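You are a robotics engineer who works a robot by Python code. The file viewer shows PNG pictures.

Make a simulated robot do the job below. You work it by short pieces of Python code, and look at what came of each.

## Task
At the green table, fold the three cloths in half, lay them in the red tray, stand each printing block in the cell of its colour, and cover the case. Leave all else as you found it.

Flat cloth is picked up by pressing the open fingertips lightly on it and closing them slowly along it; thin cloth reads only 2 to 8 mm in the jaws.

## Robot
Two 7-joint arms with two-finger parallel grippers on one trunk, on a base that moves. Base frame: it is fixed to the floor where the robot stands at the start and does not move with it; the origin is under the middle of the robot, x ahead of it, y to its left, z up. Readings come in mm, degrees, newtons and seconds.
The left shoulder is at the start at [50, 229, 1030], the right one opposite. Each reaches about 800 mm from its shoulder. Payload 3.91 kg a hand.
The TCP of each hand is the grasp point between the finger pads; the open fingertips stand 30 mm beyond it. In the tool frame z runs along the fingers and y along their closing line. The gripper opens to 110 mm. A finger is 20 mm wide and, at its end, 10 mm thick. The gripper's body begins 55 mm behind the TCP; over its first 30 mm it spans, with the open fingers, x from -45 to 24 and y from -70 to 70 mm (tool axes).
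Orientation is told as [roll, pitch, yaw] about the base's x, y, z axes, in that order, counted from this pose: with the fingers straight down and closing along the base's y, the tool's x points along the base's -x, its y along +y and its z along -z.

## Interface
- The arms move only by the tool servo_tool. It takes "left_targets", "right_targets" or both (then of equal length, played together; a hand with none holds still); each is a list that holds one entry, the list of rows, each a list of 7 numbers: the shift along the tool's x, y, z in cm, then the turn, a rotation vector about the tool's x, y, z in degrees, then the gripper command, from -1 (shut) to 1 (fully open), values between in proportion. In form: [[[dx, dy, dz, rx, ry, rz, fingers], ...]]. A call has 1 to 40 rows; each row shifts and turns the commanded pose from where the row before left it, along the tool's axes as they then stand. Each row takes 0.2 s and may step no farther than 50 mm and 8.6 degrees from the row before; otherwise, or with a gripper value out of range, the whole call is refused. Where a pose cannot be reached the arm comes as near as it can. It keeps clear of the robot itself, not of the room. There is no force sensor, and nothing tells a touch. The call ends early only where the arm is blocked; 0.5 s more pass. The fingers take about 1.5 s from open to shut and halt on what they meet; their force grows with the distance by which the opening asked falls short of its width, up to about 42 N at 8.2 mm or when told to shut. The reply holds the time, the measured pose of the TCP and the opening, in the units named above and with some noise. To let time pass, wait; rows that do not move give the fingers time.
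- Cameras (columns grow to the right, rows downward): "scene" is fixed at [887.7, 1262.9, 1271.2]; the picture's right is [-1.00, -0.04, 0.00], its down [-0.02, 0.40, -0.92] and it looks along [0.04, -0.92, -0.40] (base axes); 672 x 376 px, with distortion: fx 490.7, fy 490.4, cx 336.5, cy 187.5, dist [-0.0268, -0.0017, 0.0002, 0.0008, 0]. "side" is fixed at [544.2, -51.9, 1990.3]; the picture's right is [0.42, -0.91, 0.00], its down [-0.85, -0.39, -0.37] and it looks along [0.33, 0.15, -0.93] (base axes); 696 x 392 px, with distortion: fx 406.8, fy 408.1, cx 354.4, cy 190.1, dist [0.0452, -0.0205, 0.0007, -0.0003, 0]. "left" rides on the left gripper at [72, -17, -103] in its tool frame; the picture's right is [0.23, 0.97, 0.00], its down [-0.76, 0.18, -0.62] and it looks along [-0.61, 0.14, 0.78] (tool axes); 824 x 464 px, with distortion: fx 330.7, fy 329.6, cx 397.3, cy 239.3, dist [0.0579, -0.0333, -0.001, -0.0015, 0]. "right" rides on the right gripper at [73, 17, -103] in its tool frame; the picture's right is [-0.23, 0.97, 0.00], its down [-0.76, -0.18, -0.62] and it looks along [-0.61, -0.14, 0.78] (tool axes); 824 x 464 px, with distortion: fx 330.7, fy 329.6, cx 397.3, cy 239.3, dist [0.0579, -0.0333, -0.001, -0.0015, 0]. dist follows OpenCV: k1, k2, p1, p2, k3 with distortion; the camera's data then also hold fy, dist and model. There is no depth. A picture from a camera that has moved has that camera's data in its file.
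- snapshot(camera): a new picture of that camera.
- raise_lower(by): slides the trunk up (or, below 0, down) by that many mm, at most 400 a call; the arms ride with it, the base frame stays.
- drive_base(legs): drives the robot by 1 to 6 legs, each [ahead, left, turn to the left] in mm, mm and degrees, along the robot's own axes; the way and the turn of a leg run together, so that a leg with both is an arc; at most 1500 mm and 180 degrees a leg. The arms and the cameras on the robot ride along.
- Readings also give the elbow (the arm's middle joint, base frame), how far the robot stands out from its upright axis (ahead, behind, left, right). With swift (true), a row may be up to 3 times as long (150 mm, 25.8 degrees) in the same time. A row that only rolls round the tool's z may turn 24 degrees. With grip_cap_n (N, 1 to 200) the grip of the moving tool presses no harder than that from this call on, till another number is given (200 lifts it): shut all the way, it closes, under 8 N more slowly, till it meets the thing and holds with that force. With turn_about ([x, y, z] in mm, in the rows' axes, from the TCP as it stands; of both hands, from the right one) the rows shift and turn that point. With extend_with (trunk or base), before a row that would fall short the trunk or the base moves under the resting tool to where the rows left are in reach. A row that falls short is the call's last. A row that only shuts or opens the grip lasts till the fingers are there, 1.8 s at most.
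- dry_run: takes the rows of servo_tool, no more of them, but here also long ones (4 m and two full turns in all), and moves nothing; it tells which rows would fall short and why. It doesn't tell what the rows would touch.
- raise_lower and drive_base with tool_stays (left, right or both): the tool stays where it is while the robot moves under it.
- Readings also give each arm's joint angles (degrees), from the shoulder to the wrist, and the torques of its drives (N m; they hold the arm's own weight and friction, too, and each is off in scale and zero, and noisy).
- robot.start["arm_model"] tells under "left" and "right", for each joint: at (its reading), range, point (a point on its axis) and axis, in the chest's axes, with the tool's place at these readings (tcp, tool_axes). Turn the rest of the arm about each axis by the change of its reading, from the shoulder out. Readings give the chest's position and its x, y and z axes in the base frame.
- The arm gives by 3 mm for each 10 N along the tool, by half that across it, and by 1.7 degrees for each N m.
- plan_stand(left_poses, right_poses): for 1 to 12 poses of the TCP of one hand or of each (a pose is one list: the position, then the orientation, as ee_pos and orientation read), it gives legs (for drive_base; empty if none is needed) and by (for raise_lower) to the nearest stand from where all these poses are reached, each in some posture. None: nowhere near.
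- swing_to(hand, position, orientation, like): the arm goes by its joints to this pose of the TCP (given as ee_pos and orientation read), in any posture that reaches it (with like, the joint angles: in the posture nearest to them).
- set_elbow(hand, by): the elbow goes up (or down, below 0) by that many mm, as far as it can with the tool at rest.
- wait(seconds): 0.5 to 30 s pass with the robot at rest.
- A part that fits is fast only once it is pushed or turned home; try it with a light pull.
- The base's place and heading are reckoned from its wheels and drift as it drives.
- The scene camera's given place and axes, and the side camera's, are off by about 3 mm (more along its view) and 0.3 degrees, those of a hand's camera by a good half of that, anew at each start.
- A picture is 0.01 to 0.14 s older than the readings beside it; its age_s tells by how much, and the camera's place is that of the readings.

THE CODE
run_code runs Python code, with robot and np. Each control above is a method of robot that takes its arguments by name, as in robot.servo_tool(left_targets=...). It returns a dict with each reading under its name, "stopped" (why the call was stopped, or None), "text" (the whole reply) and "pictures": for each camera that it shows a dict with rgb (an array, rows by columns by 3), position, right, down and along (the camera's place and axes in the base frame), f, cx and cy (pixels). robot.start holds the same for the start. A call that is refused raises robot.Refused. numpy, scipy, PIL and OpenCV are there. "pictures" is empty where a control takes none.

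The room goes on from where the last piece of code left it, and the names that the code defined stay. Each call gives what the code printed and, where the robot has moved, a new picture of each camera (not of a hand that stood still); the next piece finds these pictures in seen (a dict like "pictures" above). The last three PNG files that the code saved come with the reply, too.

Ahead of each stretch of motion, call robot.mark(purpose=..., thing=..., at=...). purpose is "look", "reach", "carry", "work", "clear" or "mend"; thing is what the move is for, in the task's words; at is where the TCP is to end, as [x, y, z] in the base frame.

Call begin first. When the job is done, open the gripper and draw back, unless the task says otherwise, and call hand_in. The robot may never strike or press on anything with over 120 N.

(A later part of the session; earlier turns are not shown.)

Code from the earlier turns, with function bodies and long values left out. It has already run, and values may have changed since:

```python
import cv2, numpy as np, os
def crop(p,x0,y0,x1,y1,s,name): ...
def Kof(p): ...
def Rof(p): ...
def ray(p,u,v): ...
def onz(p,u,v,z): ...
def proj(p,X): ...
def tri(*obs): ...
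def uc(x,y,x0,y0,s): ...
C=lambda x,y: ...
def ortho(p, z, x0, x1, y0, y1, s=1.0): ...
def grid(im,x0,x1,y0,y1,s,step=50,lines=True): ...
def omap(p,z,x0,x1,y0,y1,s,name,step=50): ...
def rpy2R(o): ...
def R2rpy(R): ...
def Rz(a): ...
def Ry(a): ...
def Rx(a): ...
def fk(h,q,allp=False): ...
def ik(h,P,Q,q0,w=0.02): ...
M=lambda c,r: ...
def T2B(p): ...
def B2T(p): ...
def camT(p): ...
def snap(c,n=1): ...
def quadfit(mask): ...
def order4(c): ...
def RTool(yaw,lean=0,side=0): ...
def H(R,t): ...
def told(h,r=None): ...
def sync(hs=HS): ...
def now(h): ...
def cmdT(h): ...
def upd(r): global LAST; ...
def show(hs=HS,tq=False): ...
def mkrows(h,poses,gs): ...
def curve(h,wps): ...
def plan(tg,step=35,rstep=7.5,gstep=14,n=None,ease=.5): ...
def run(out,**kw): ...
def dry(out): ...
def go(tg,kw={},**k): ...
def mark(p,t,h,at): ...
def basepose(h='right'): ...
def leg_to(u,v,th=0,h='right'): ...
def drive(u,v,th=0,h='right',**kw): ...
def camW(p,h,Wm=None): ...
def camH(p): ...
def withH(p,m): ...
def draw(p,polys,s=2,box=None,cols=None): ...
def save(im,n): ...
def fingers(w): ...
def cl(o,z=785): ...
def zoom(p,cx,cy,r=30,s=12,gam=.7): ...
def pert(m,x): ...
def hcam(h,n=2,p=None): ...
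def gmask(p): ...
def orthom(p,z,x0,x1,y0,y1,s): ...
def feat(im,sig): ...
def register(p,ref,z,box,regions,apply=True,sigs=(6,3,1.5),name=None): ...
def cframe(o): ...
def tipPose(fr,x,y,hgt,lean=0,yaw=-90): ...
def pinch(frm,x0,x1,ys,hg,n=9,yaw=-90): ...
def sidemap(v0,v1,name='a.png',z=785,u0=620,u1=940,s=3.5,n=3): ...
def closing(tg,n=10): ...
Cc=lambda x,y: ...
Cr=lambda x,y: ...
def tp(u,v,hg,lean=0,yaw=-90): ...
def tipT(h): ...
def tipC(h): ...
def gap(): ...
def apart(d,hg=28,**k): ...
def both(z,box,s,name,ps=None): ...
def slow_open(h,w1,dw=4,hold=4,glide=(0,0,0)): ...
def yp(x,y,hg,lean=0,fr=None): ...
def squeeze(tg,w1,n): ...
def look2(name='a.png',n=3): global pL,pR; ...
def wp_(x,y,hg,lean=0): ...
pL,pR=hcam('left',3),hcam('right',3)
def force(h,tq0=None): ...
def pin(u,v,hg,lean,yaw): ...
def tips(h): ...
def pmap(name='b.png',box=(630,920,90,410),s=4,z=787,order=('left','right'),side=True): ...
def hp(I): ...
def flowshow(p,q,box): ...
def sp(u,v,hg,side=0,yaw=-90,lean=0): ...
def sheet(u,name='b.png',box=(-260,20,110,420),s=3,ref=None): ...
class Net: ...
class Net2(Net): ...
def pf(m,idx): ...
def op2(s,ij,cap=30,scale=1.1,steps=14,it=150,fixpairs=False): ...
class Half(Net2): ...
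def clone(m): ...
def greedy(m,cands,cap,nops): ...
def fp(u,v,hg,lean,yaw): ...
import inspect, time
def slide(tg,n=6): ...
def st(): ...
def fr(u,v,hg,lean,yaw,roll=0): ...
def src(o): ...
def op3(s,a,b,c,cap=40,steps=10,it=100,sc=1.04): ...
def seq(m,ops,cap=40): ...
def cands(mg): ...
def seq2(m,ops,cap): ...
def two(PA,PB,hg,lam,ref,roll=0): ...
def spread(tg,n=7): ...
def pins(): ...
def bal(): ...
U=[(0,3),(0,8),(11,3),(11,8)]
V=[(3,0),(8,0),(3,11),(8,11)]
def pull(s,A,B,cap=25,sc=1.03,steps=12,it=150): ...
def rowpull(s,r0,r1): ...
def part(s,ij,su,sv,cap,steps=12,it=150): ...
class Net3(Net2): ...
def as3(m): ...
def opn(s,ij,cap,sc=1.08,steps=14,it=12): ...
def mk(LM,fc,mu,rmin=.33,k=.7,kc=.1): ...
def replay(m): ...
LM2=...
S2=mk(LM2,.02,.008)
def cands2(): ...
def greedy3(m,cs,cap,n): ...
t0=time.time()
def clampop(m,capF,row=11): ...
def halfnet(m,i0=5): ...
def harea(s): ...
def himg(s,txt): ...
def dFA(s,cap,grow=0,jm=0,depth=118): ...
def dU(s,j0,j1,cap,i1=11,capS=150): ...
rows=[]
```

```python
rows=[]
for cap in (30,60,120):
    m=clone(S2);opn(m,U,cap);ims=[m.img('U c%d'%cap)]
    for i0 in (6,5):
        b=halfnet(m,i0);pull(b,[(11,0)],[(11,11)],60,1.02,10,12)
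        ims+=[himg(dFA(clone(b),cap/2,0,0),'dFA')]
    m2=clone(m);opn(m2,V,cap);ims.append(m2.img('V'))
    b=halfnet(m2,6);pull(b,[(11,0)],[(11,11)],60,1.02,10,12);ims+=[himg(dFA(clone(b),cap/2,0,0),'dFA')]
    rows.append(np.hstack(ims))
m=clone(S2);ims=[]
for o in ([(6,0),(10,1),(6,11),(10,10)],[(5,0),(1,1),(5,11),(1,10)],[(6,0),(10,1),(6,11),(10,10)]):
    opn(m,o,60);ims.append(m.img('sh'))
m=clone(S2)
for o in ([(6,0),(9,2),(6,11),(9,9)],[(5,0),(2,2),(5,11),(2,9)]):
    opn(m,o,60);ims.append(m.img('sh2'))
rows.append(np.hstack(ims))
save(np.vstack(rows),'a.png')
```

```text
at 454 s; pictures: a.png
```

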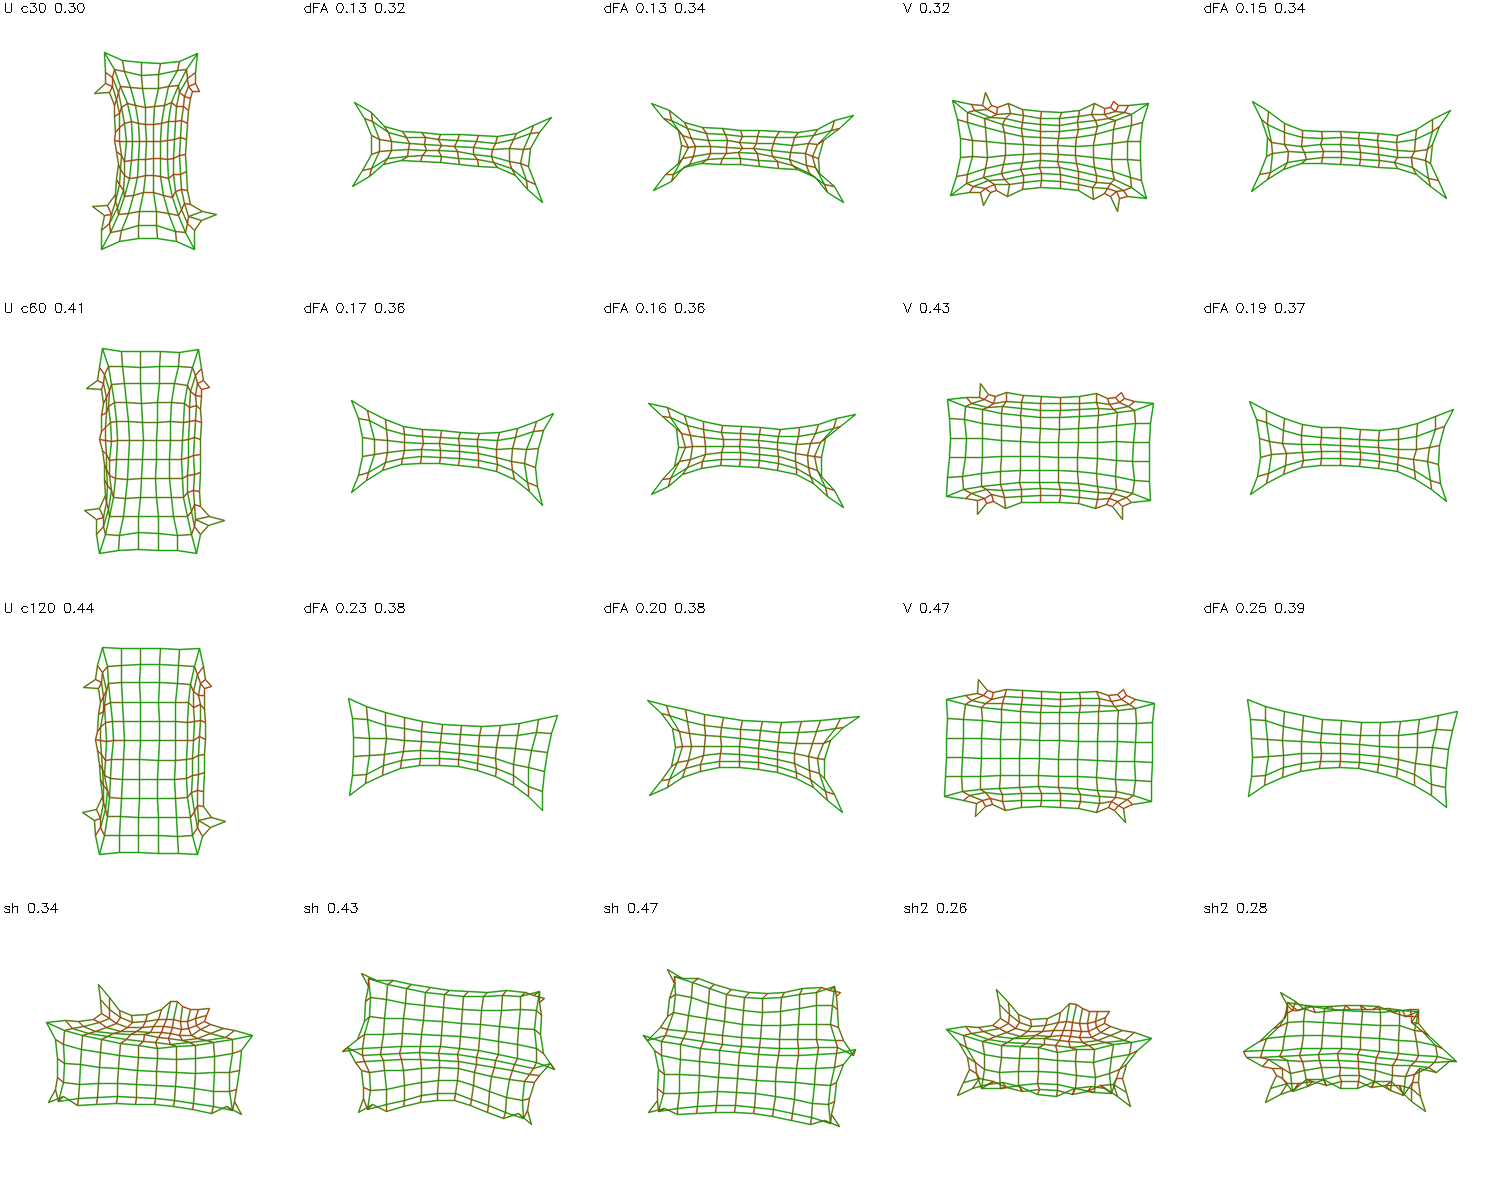

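```python
def gp(u,v,hg,psi,lam=0,w=30):
    R=Rz(psi)@RTool(0,lam);p=np.array([u,v,785+hg+10*abs(np.sin(np.radians(lam)))]);return p-30*R[:,2],R,w
mark('mend','pink cloth','left',gp(757,330,30,-90,12)[0])
pl=plan({'right':[two((865,148),(778,168),16,1,-103),gp(780,170,45,-135,0,60),gp(726,193,22,-180,0,40)],
         'left':[two((877,372),(793,331),16,-1,-64),gp(800,345,45,-78,6,60),gp(757,330,30,-90,12,36)]},step=25)
dry(pl);run(pl);show();look2('a.png');pmap('b.png',order=('left','right'),z=785)
pc=camT(snap('scene',6));crop(pc,335,145,425,200,10,'c.png')
```

```text
13 rows: every row is in reach
left T [757.8 336.5 845.8] rpy [  0.  -12.  -90.1] lag [ 0.8  0.3 -0.6] w 36.1 q [ 74.2  37.3 -81.8 106.   82.  -80.9 -21.9] elb [ 630.  648. 1025.] 
right T [725.9 193.7 836.8] rpy [   0.1    0.3 -179.9] lag [-0.1  0.7 -0.2] w 39.6 q [  80.6   26.6  -91.7  107.7 -100.    87.    81.5] elb [ 662.  -99. 1046.] 
t 457.9 chest [ 329.1  250.4 1093.3]
at 458 s; pictures: scene, right, left, side, a.png, b.png, c.png
```

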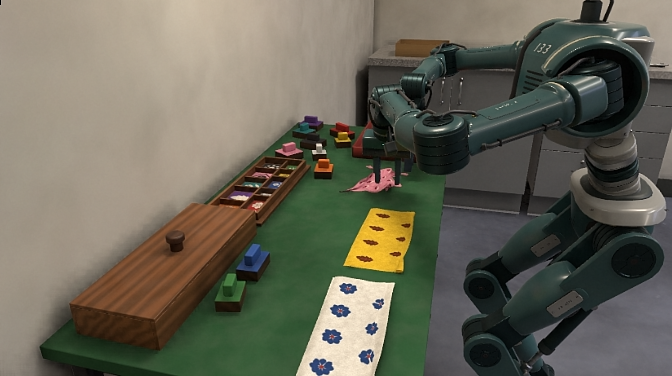

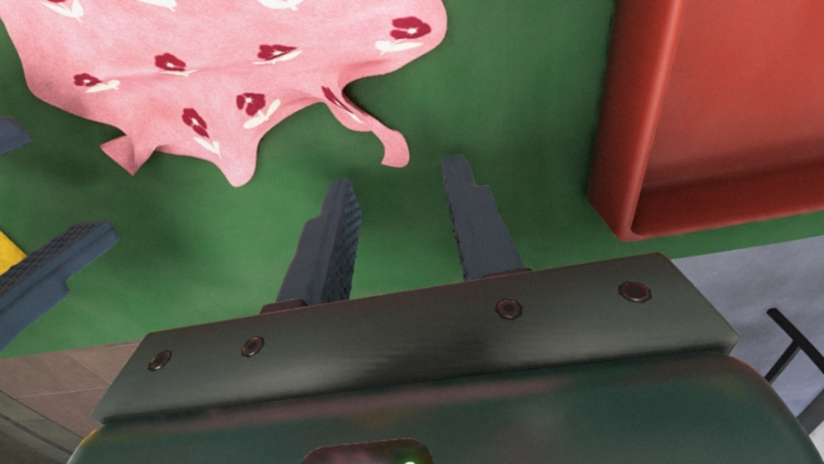

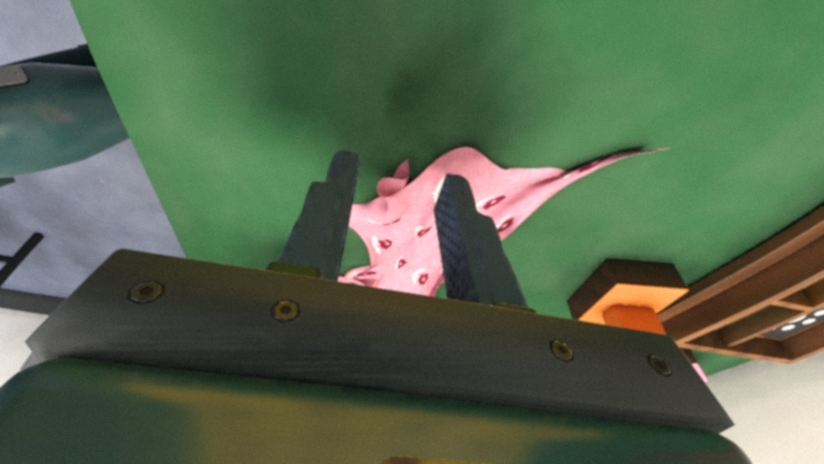

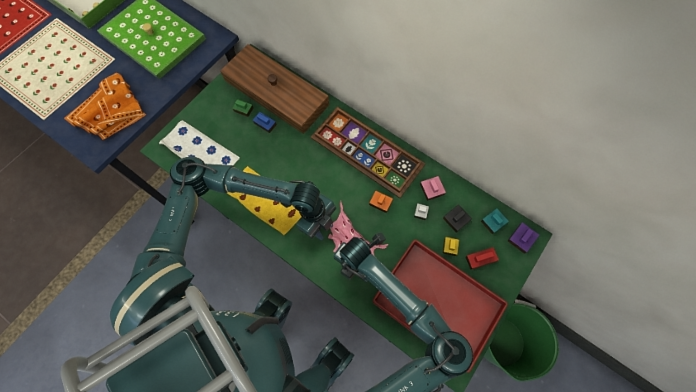

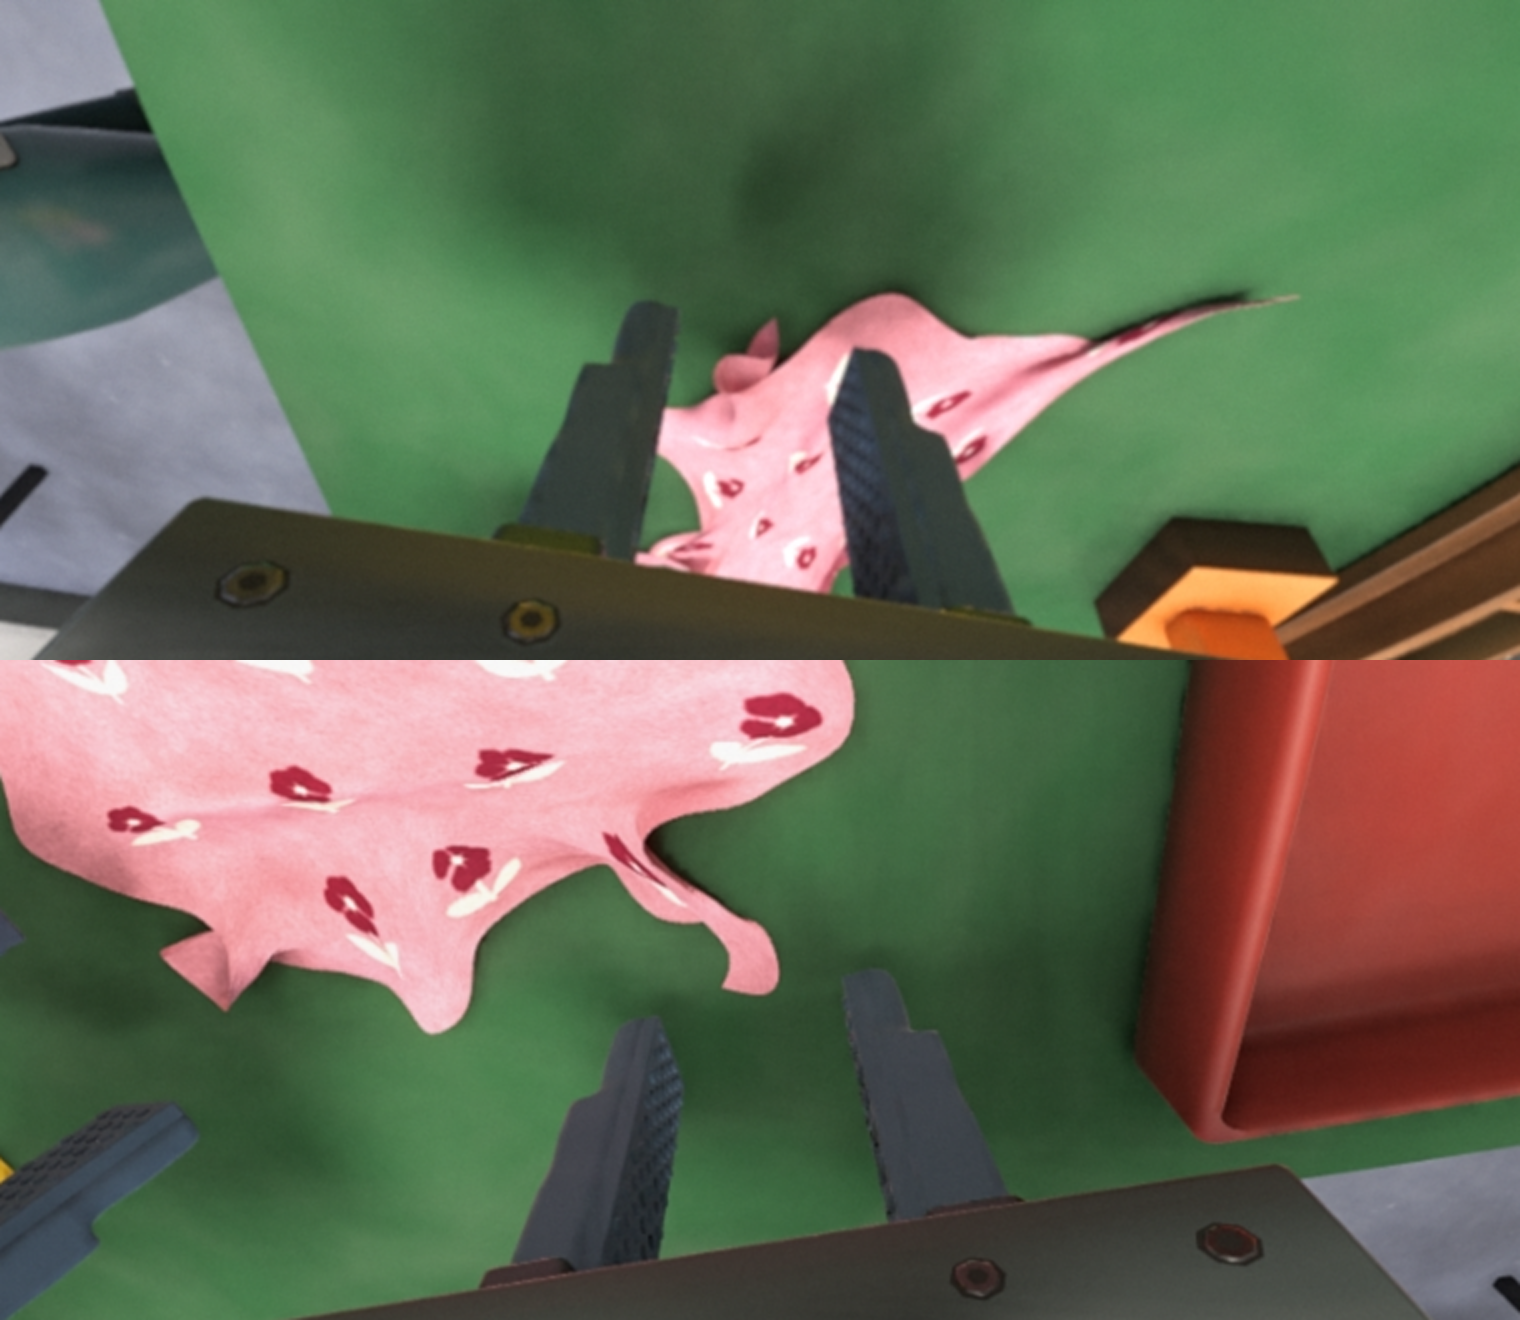

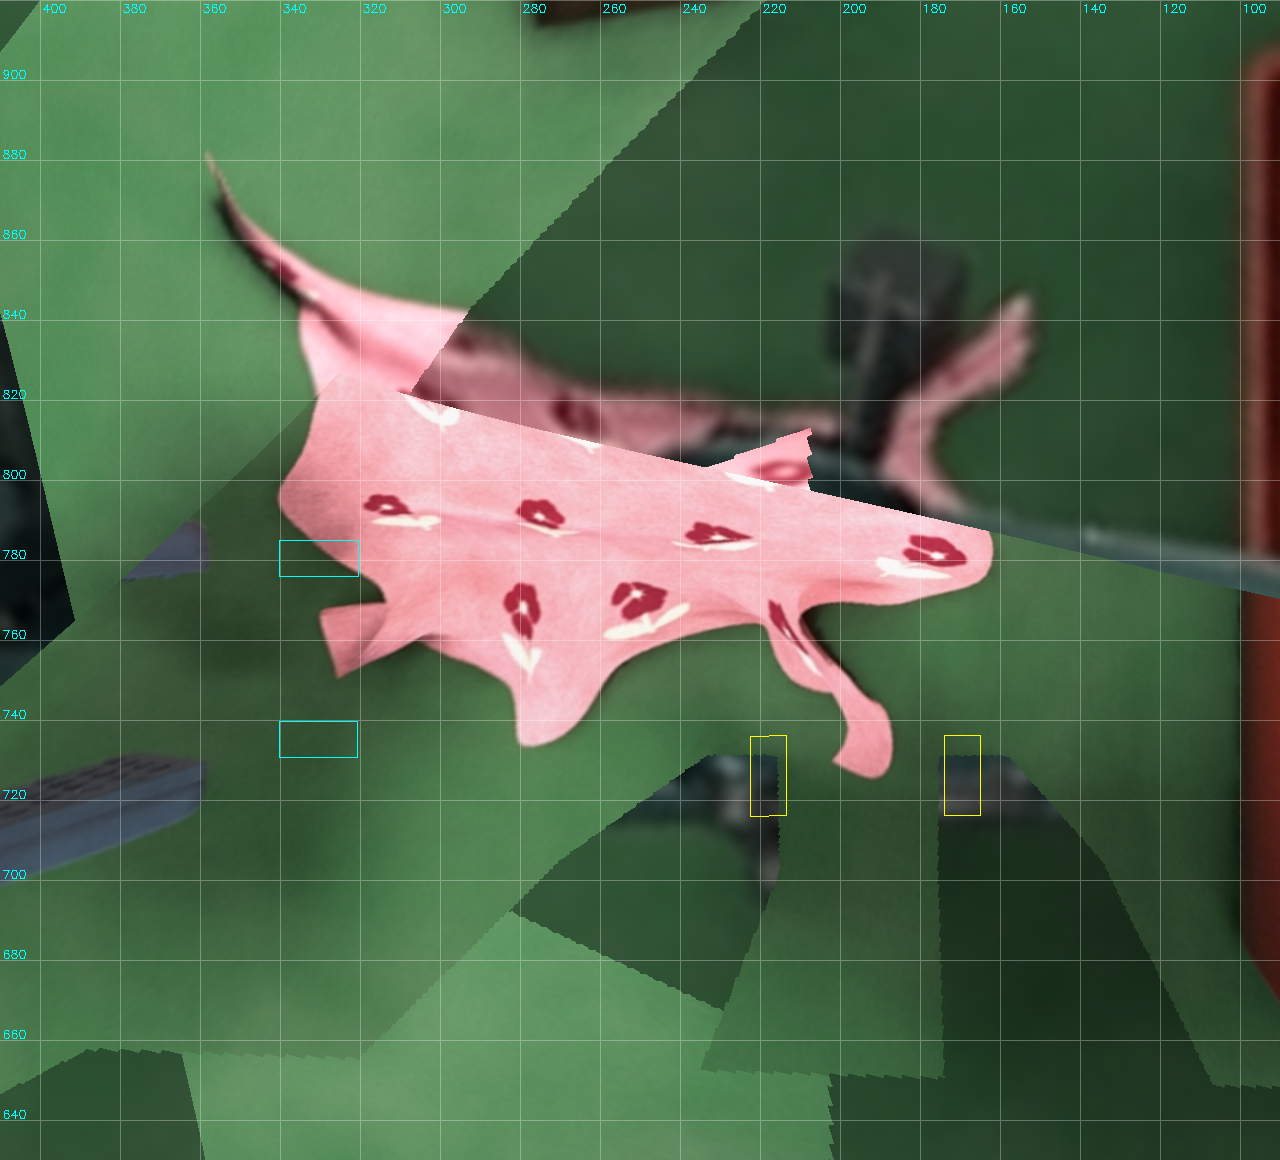

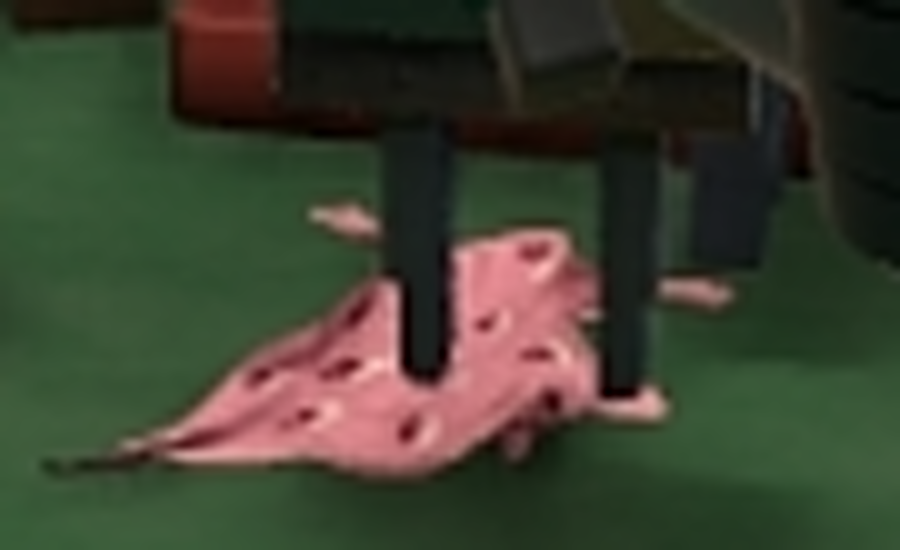

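```python
a,b=camW(pL,'left'),camW(pR,'right')
print(tri((a,20+775/2,319/2),(b,20+162/2,(953-660)/2)))
print(tri((a,20+722/2,362/2),(b,20+226/2,(1010-660)/2)))
crop(pL,340,130,470,230,9,'a.png');crop(pR,80,100,210,200,9,'b.png')
```

```text
(array([764.8, 324.4, 789.1]), [3.1, 3.1])
(array([752.5, 313.5, 796.8]), [1.8, 1.8])
at 458 s; pictures: a.png, b.png
```

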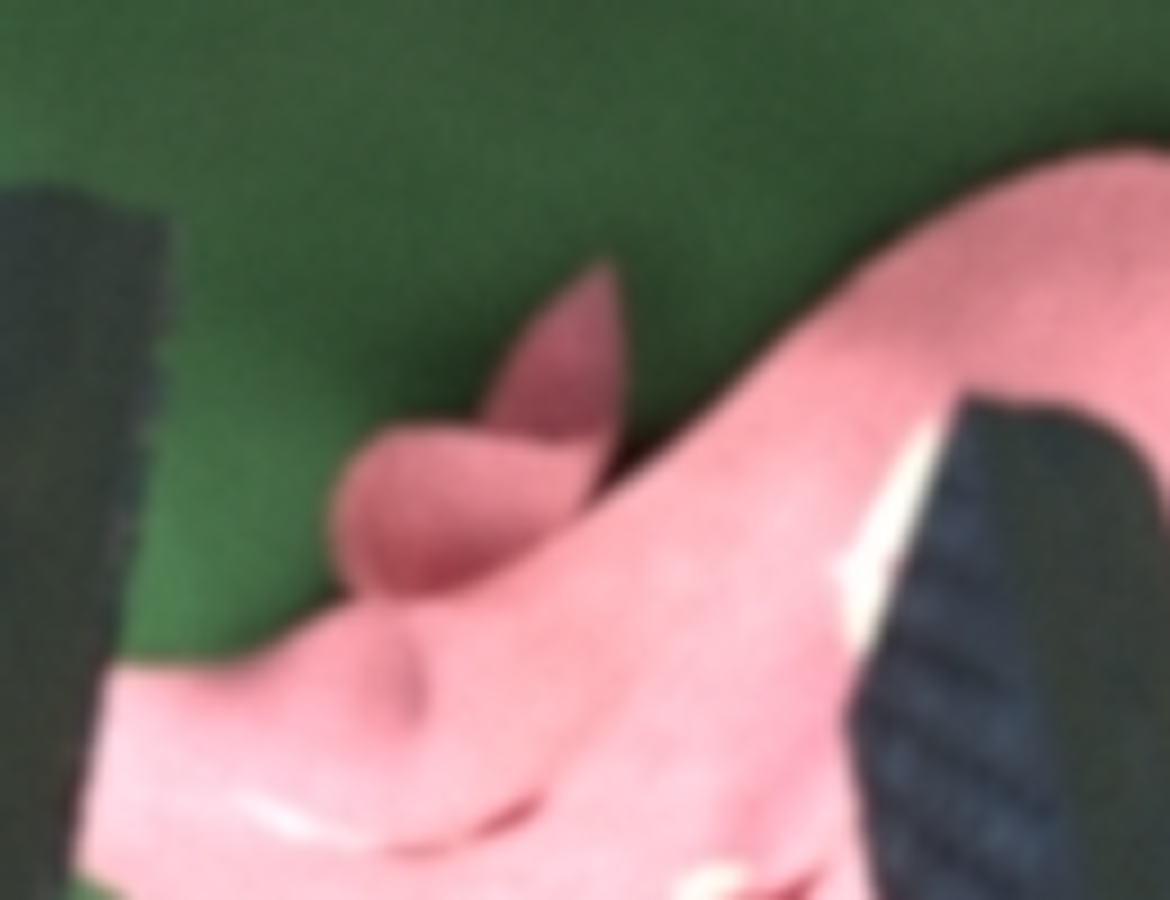

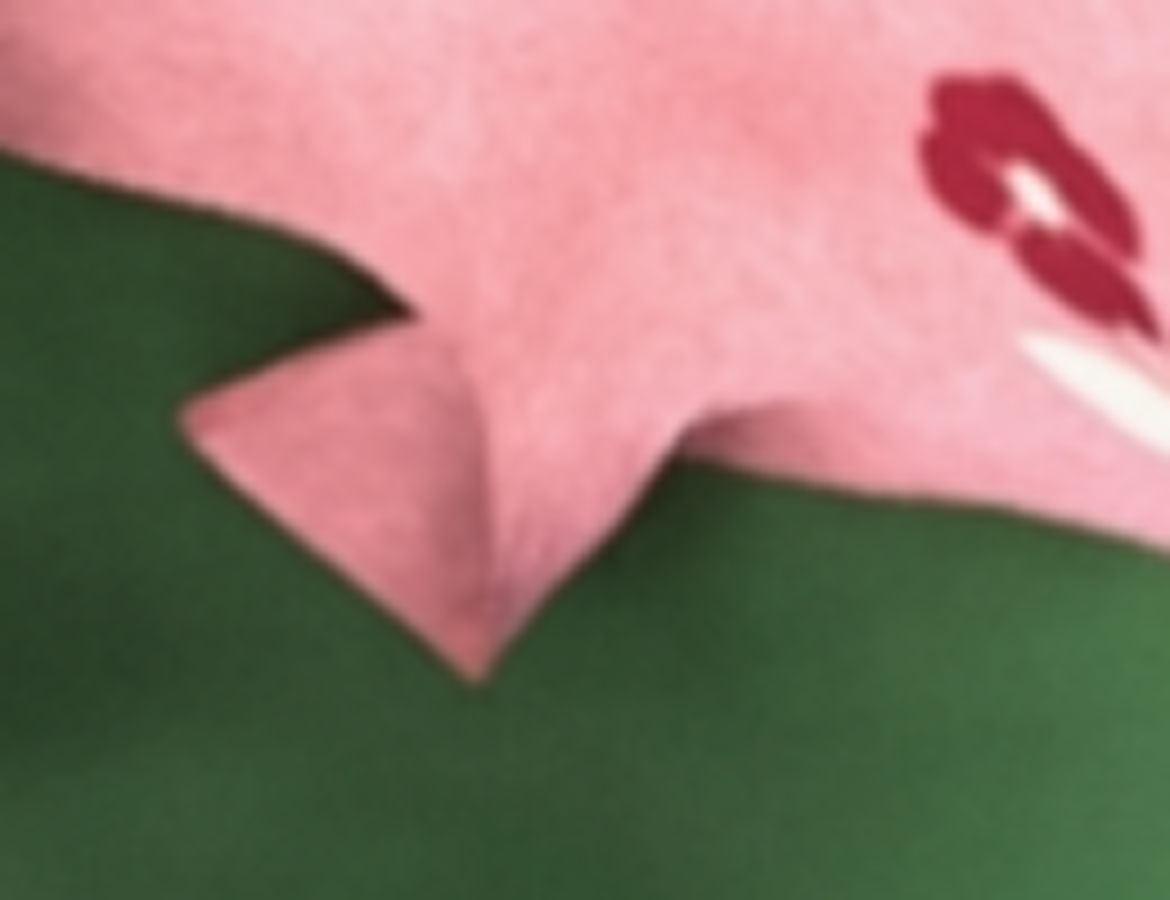

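```python
gl=gp(761,329,2.3,-112,4,20);gr=gp(726.5,193.5,1.5,-180,0,30)
go({'left':[gp(760,330,16,-110,5,22),gl],'right':[gp(726.5,193.5,10,-180,0,32),gr]},step=10)
show();look2('c.png')
closing({'left':gp(763,328,2.3,-112,4)[:2],'right':gr[:2]},7);show();look2('a.png')
```

```text
left T [762.2 331.5 818.1] rpy [   0.1   -4.1 -112. ] lag [0.4 0.5 0.2] w 20.7 q [ 75.7  31.2 -87.7 100.3  79.7 -84.1 -42.2] elb [ 647.  618. 1027.] 
right T [726.2 194.6 817.1] rpy [   0.1    0.3 -179.9] lag [-0.3  1.1  0.6] w 30.4 q [  78.6   26.1  -93.2  106.5 -102.5   85.2   81.2] elb [ 660.  -97. 1037.] 
t 459.2 chest [ 329.2  250.2 1094.7]
left T [764.3 331.1 818. ] rpy [   0.3   -4.2 -112. ] lag [0.5 1.1 0.1] w 0.0 q [ 75.6  31.1 -87.6  99.9  79.7 -83.8 -42.6] elb [ 647.  618. 1027.] 
right T [726.1 194.5 817.2] rpy [   0.2    0.4 -179.9] lag [-0.4  1.   0.7] w 1.6 q [  78.6   26.1  -93.2  106.6 -102.5   85.2   81.2] elb [ 660.  -97. 1037.] 
t 462.1 chest [ 329.3  250.1 1094.7]
at 463 s; pictures: scene, right, left, side, c.png, a.png
```

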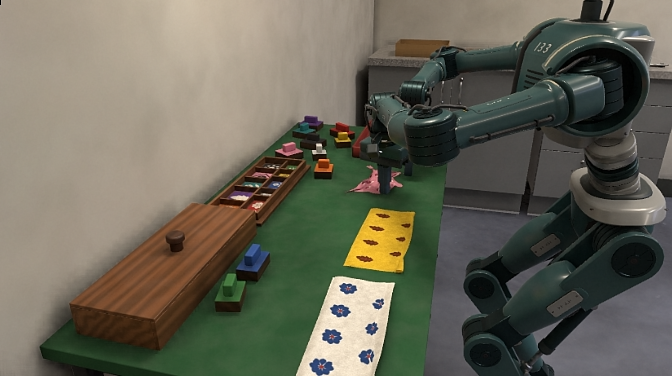

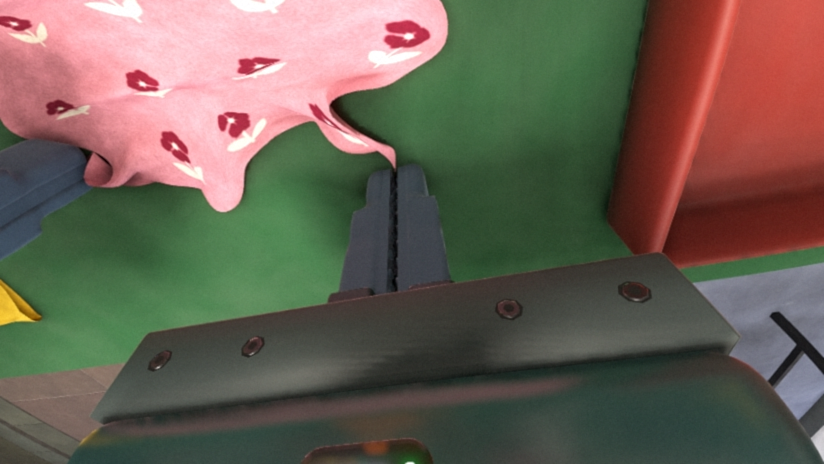

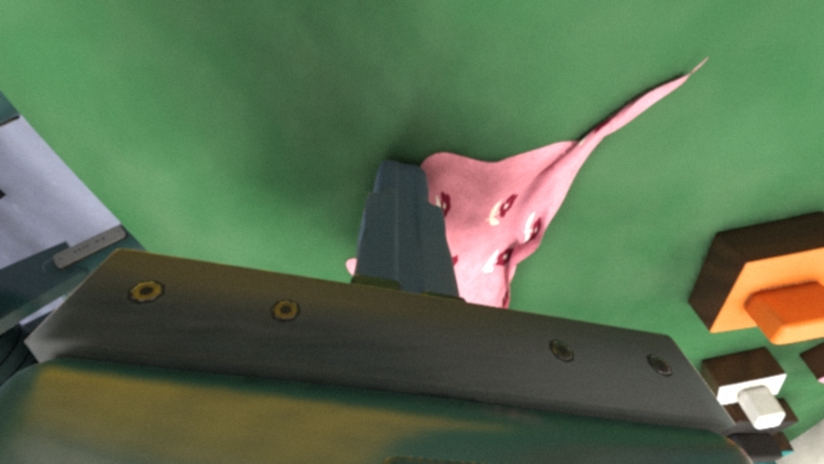

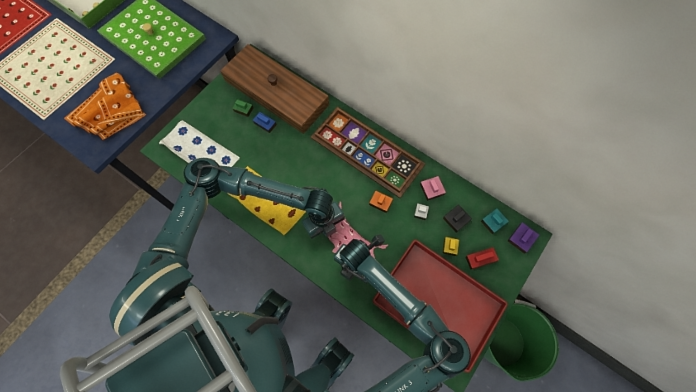

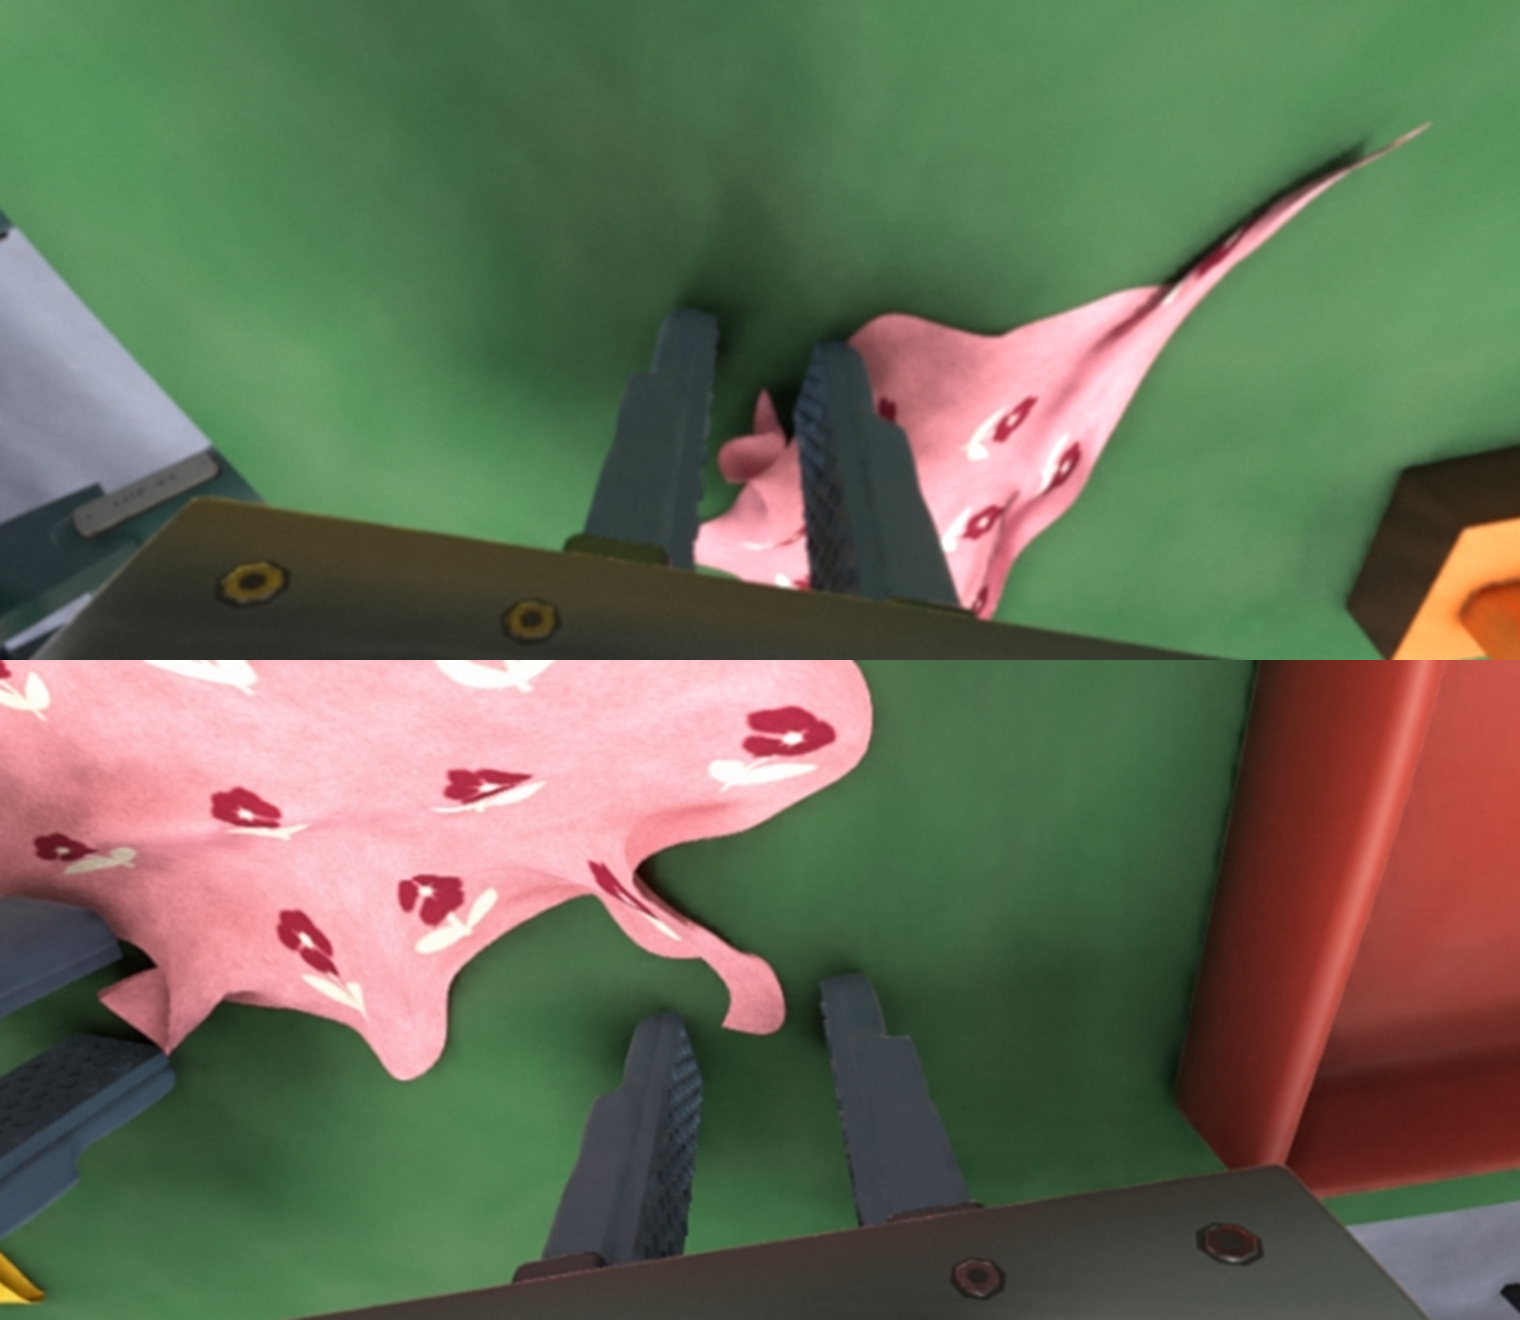

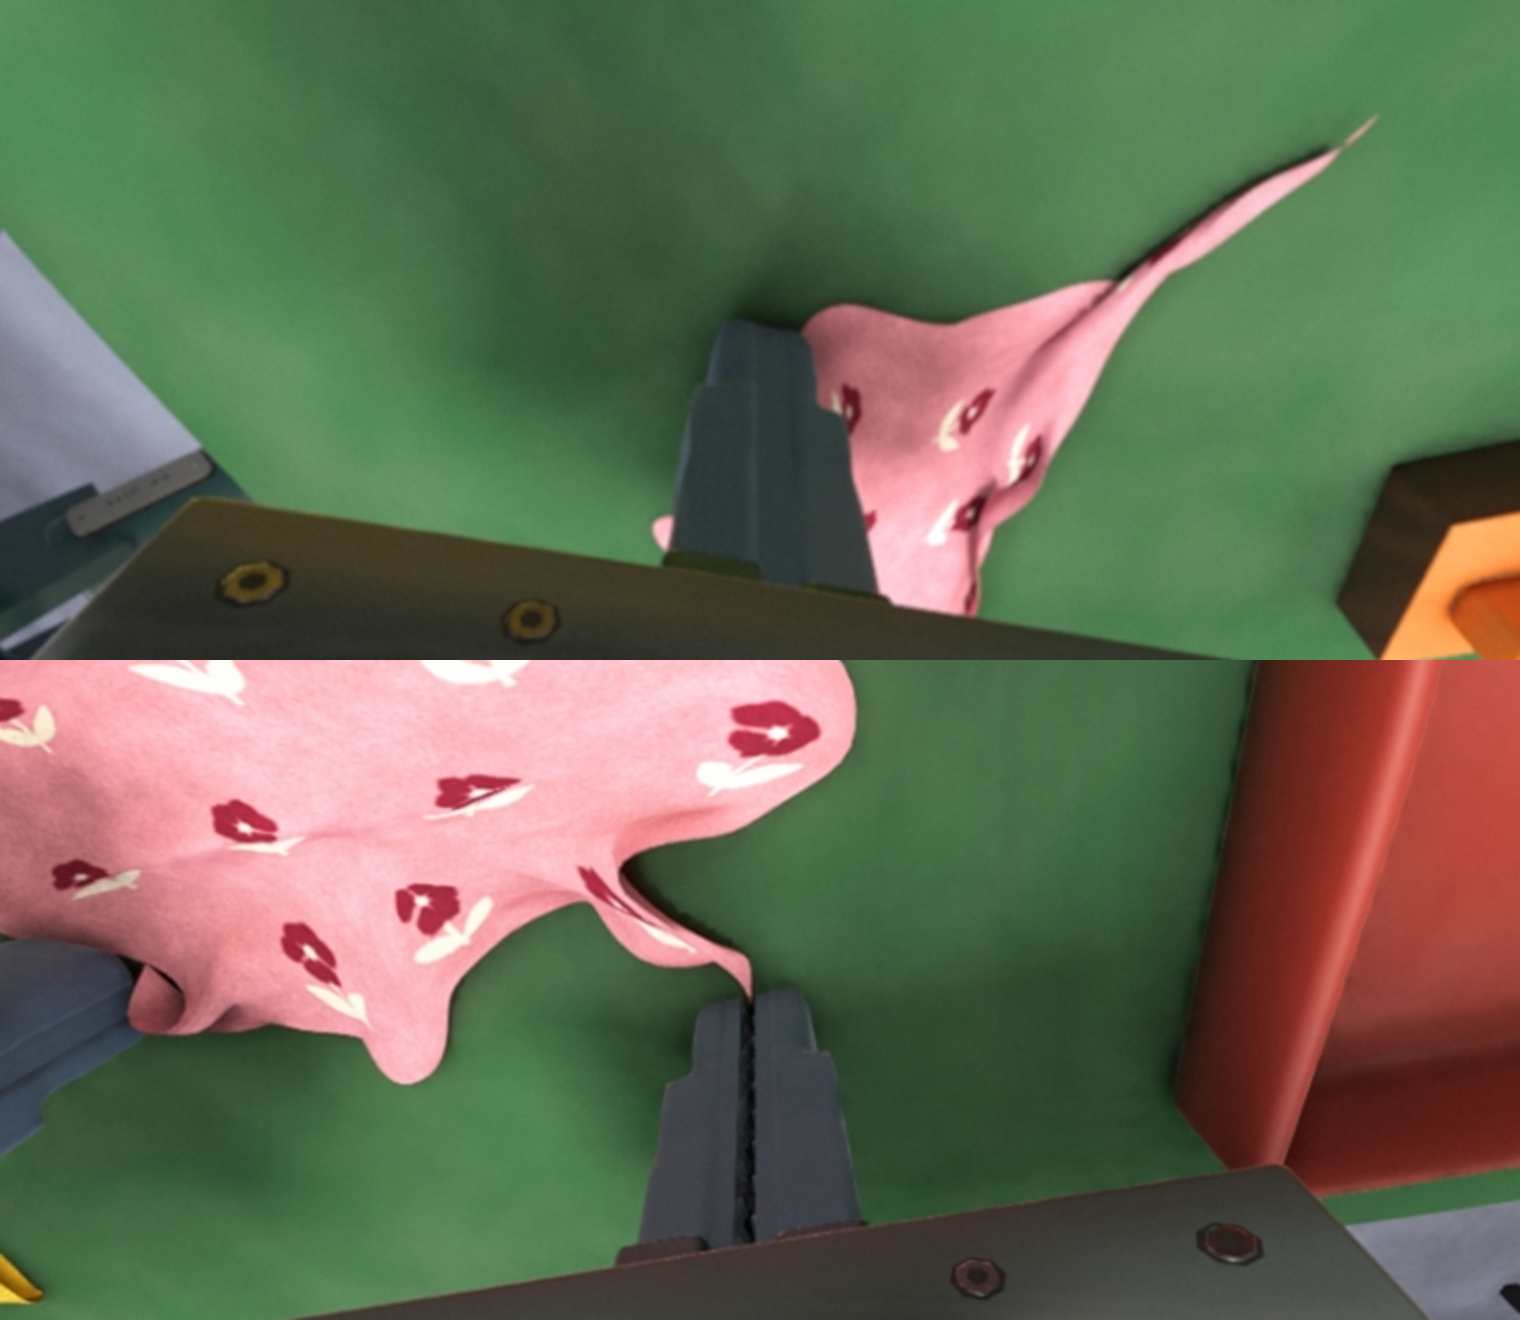

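```python
go({'left':[gp(762,330,8,-112,4,4),gp(757,330,12,-108,4,24)]},step=10)
look2('a.png');a,b=camW(pL,'left'),camW(pR,'right');crop(pL,340,140,470,260,8,'b.png');crop(pR,30,110,190,230,7,'c.png')
```

```text
at 466 s; pictures: scene, left, side, a.png, b.png, c.png
```

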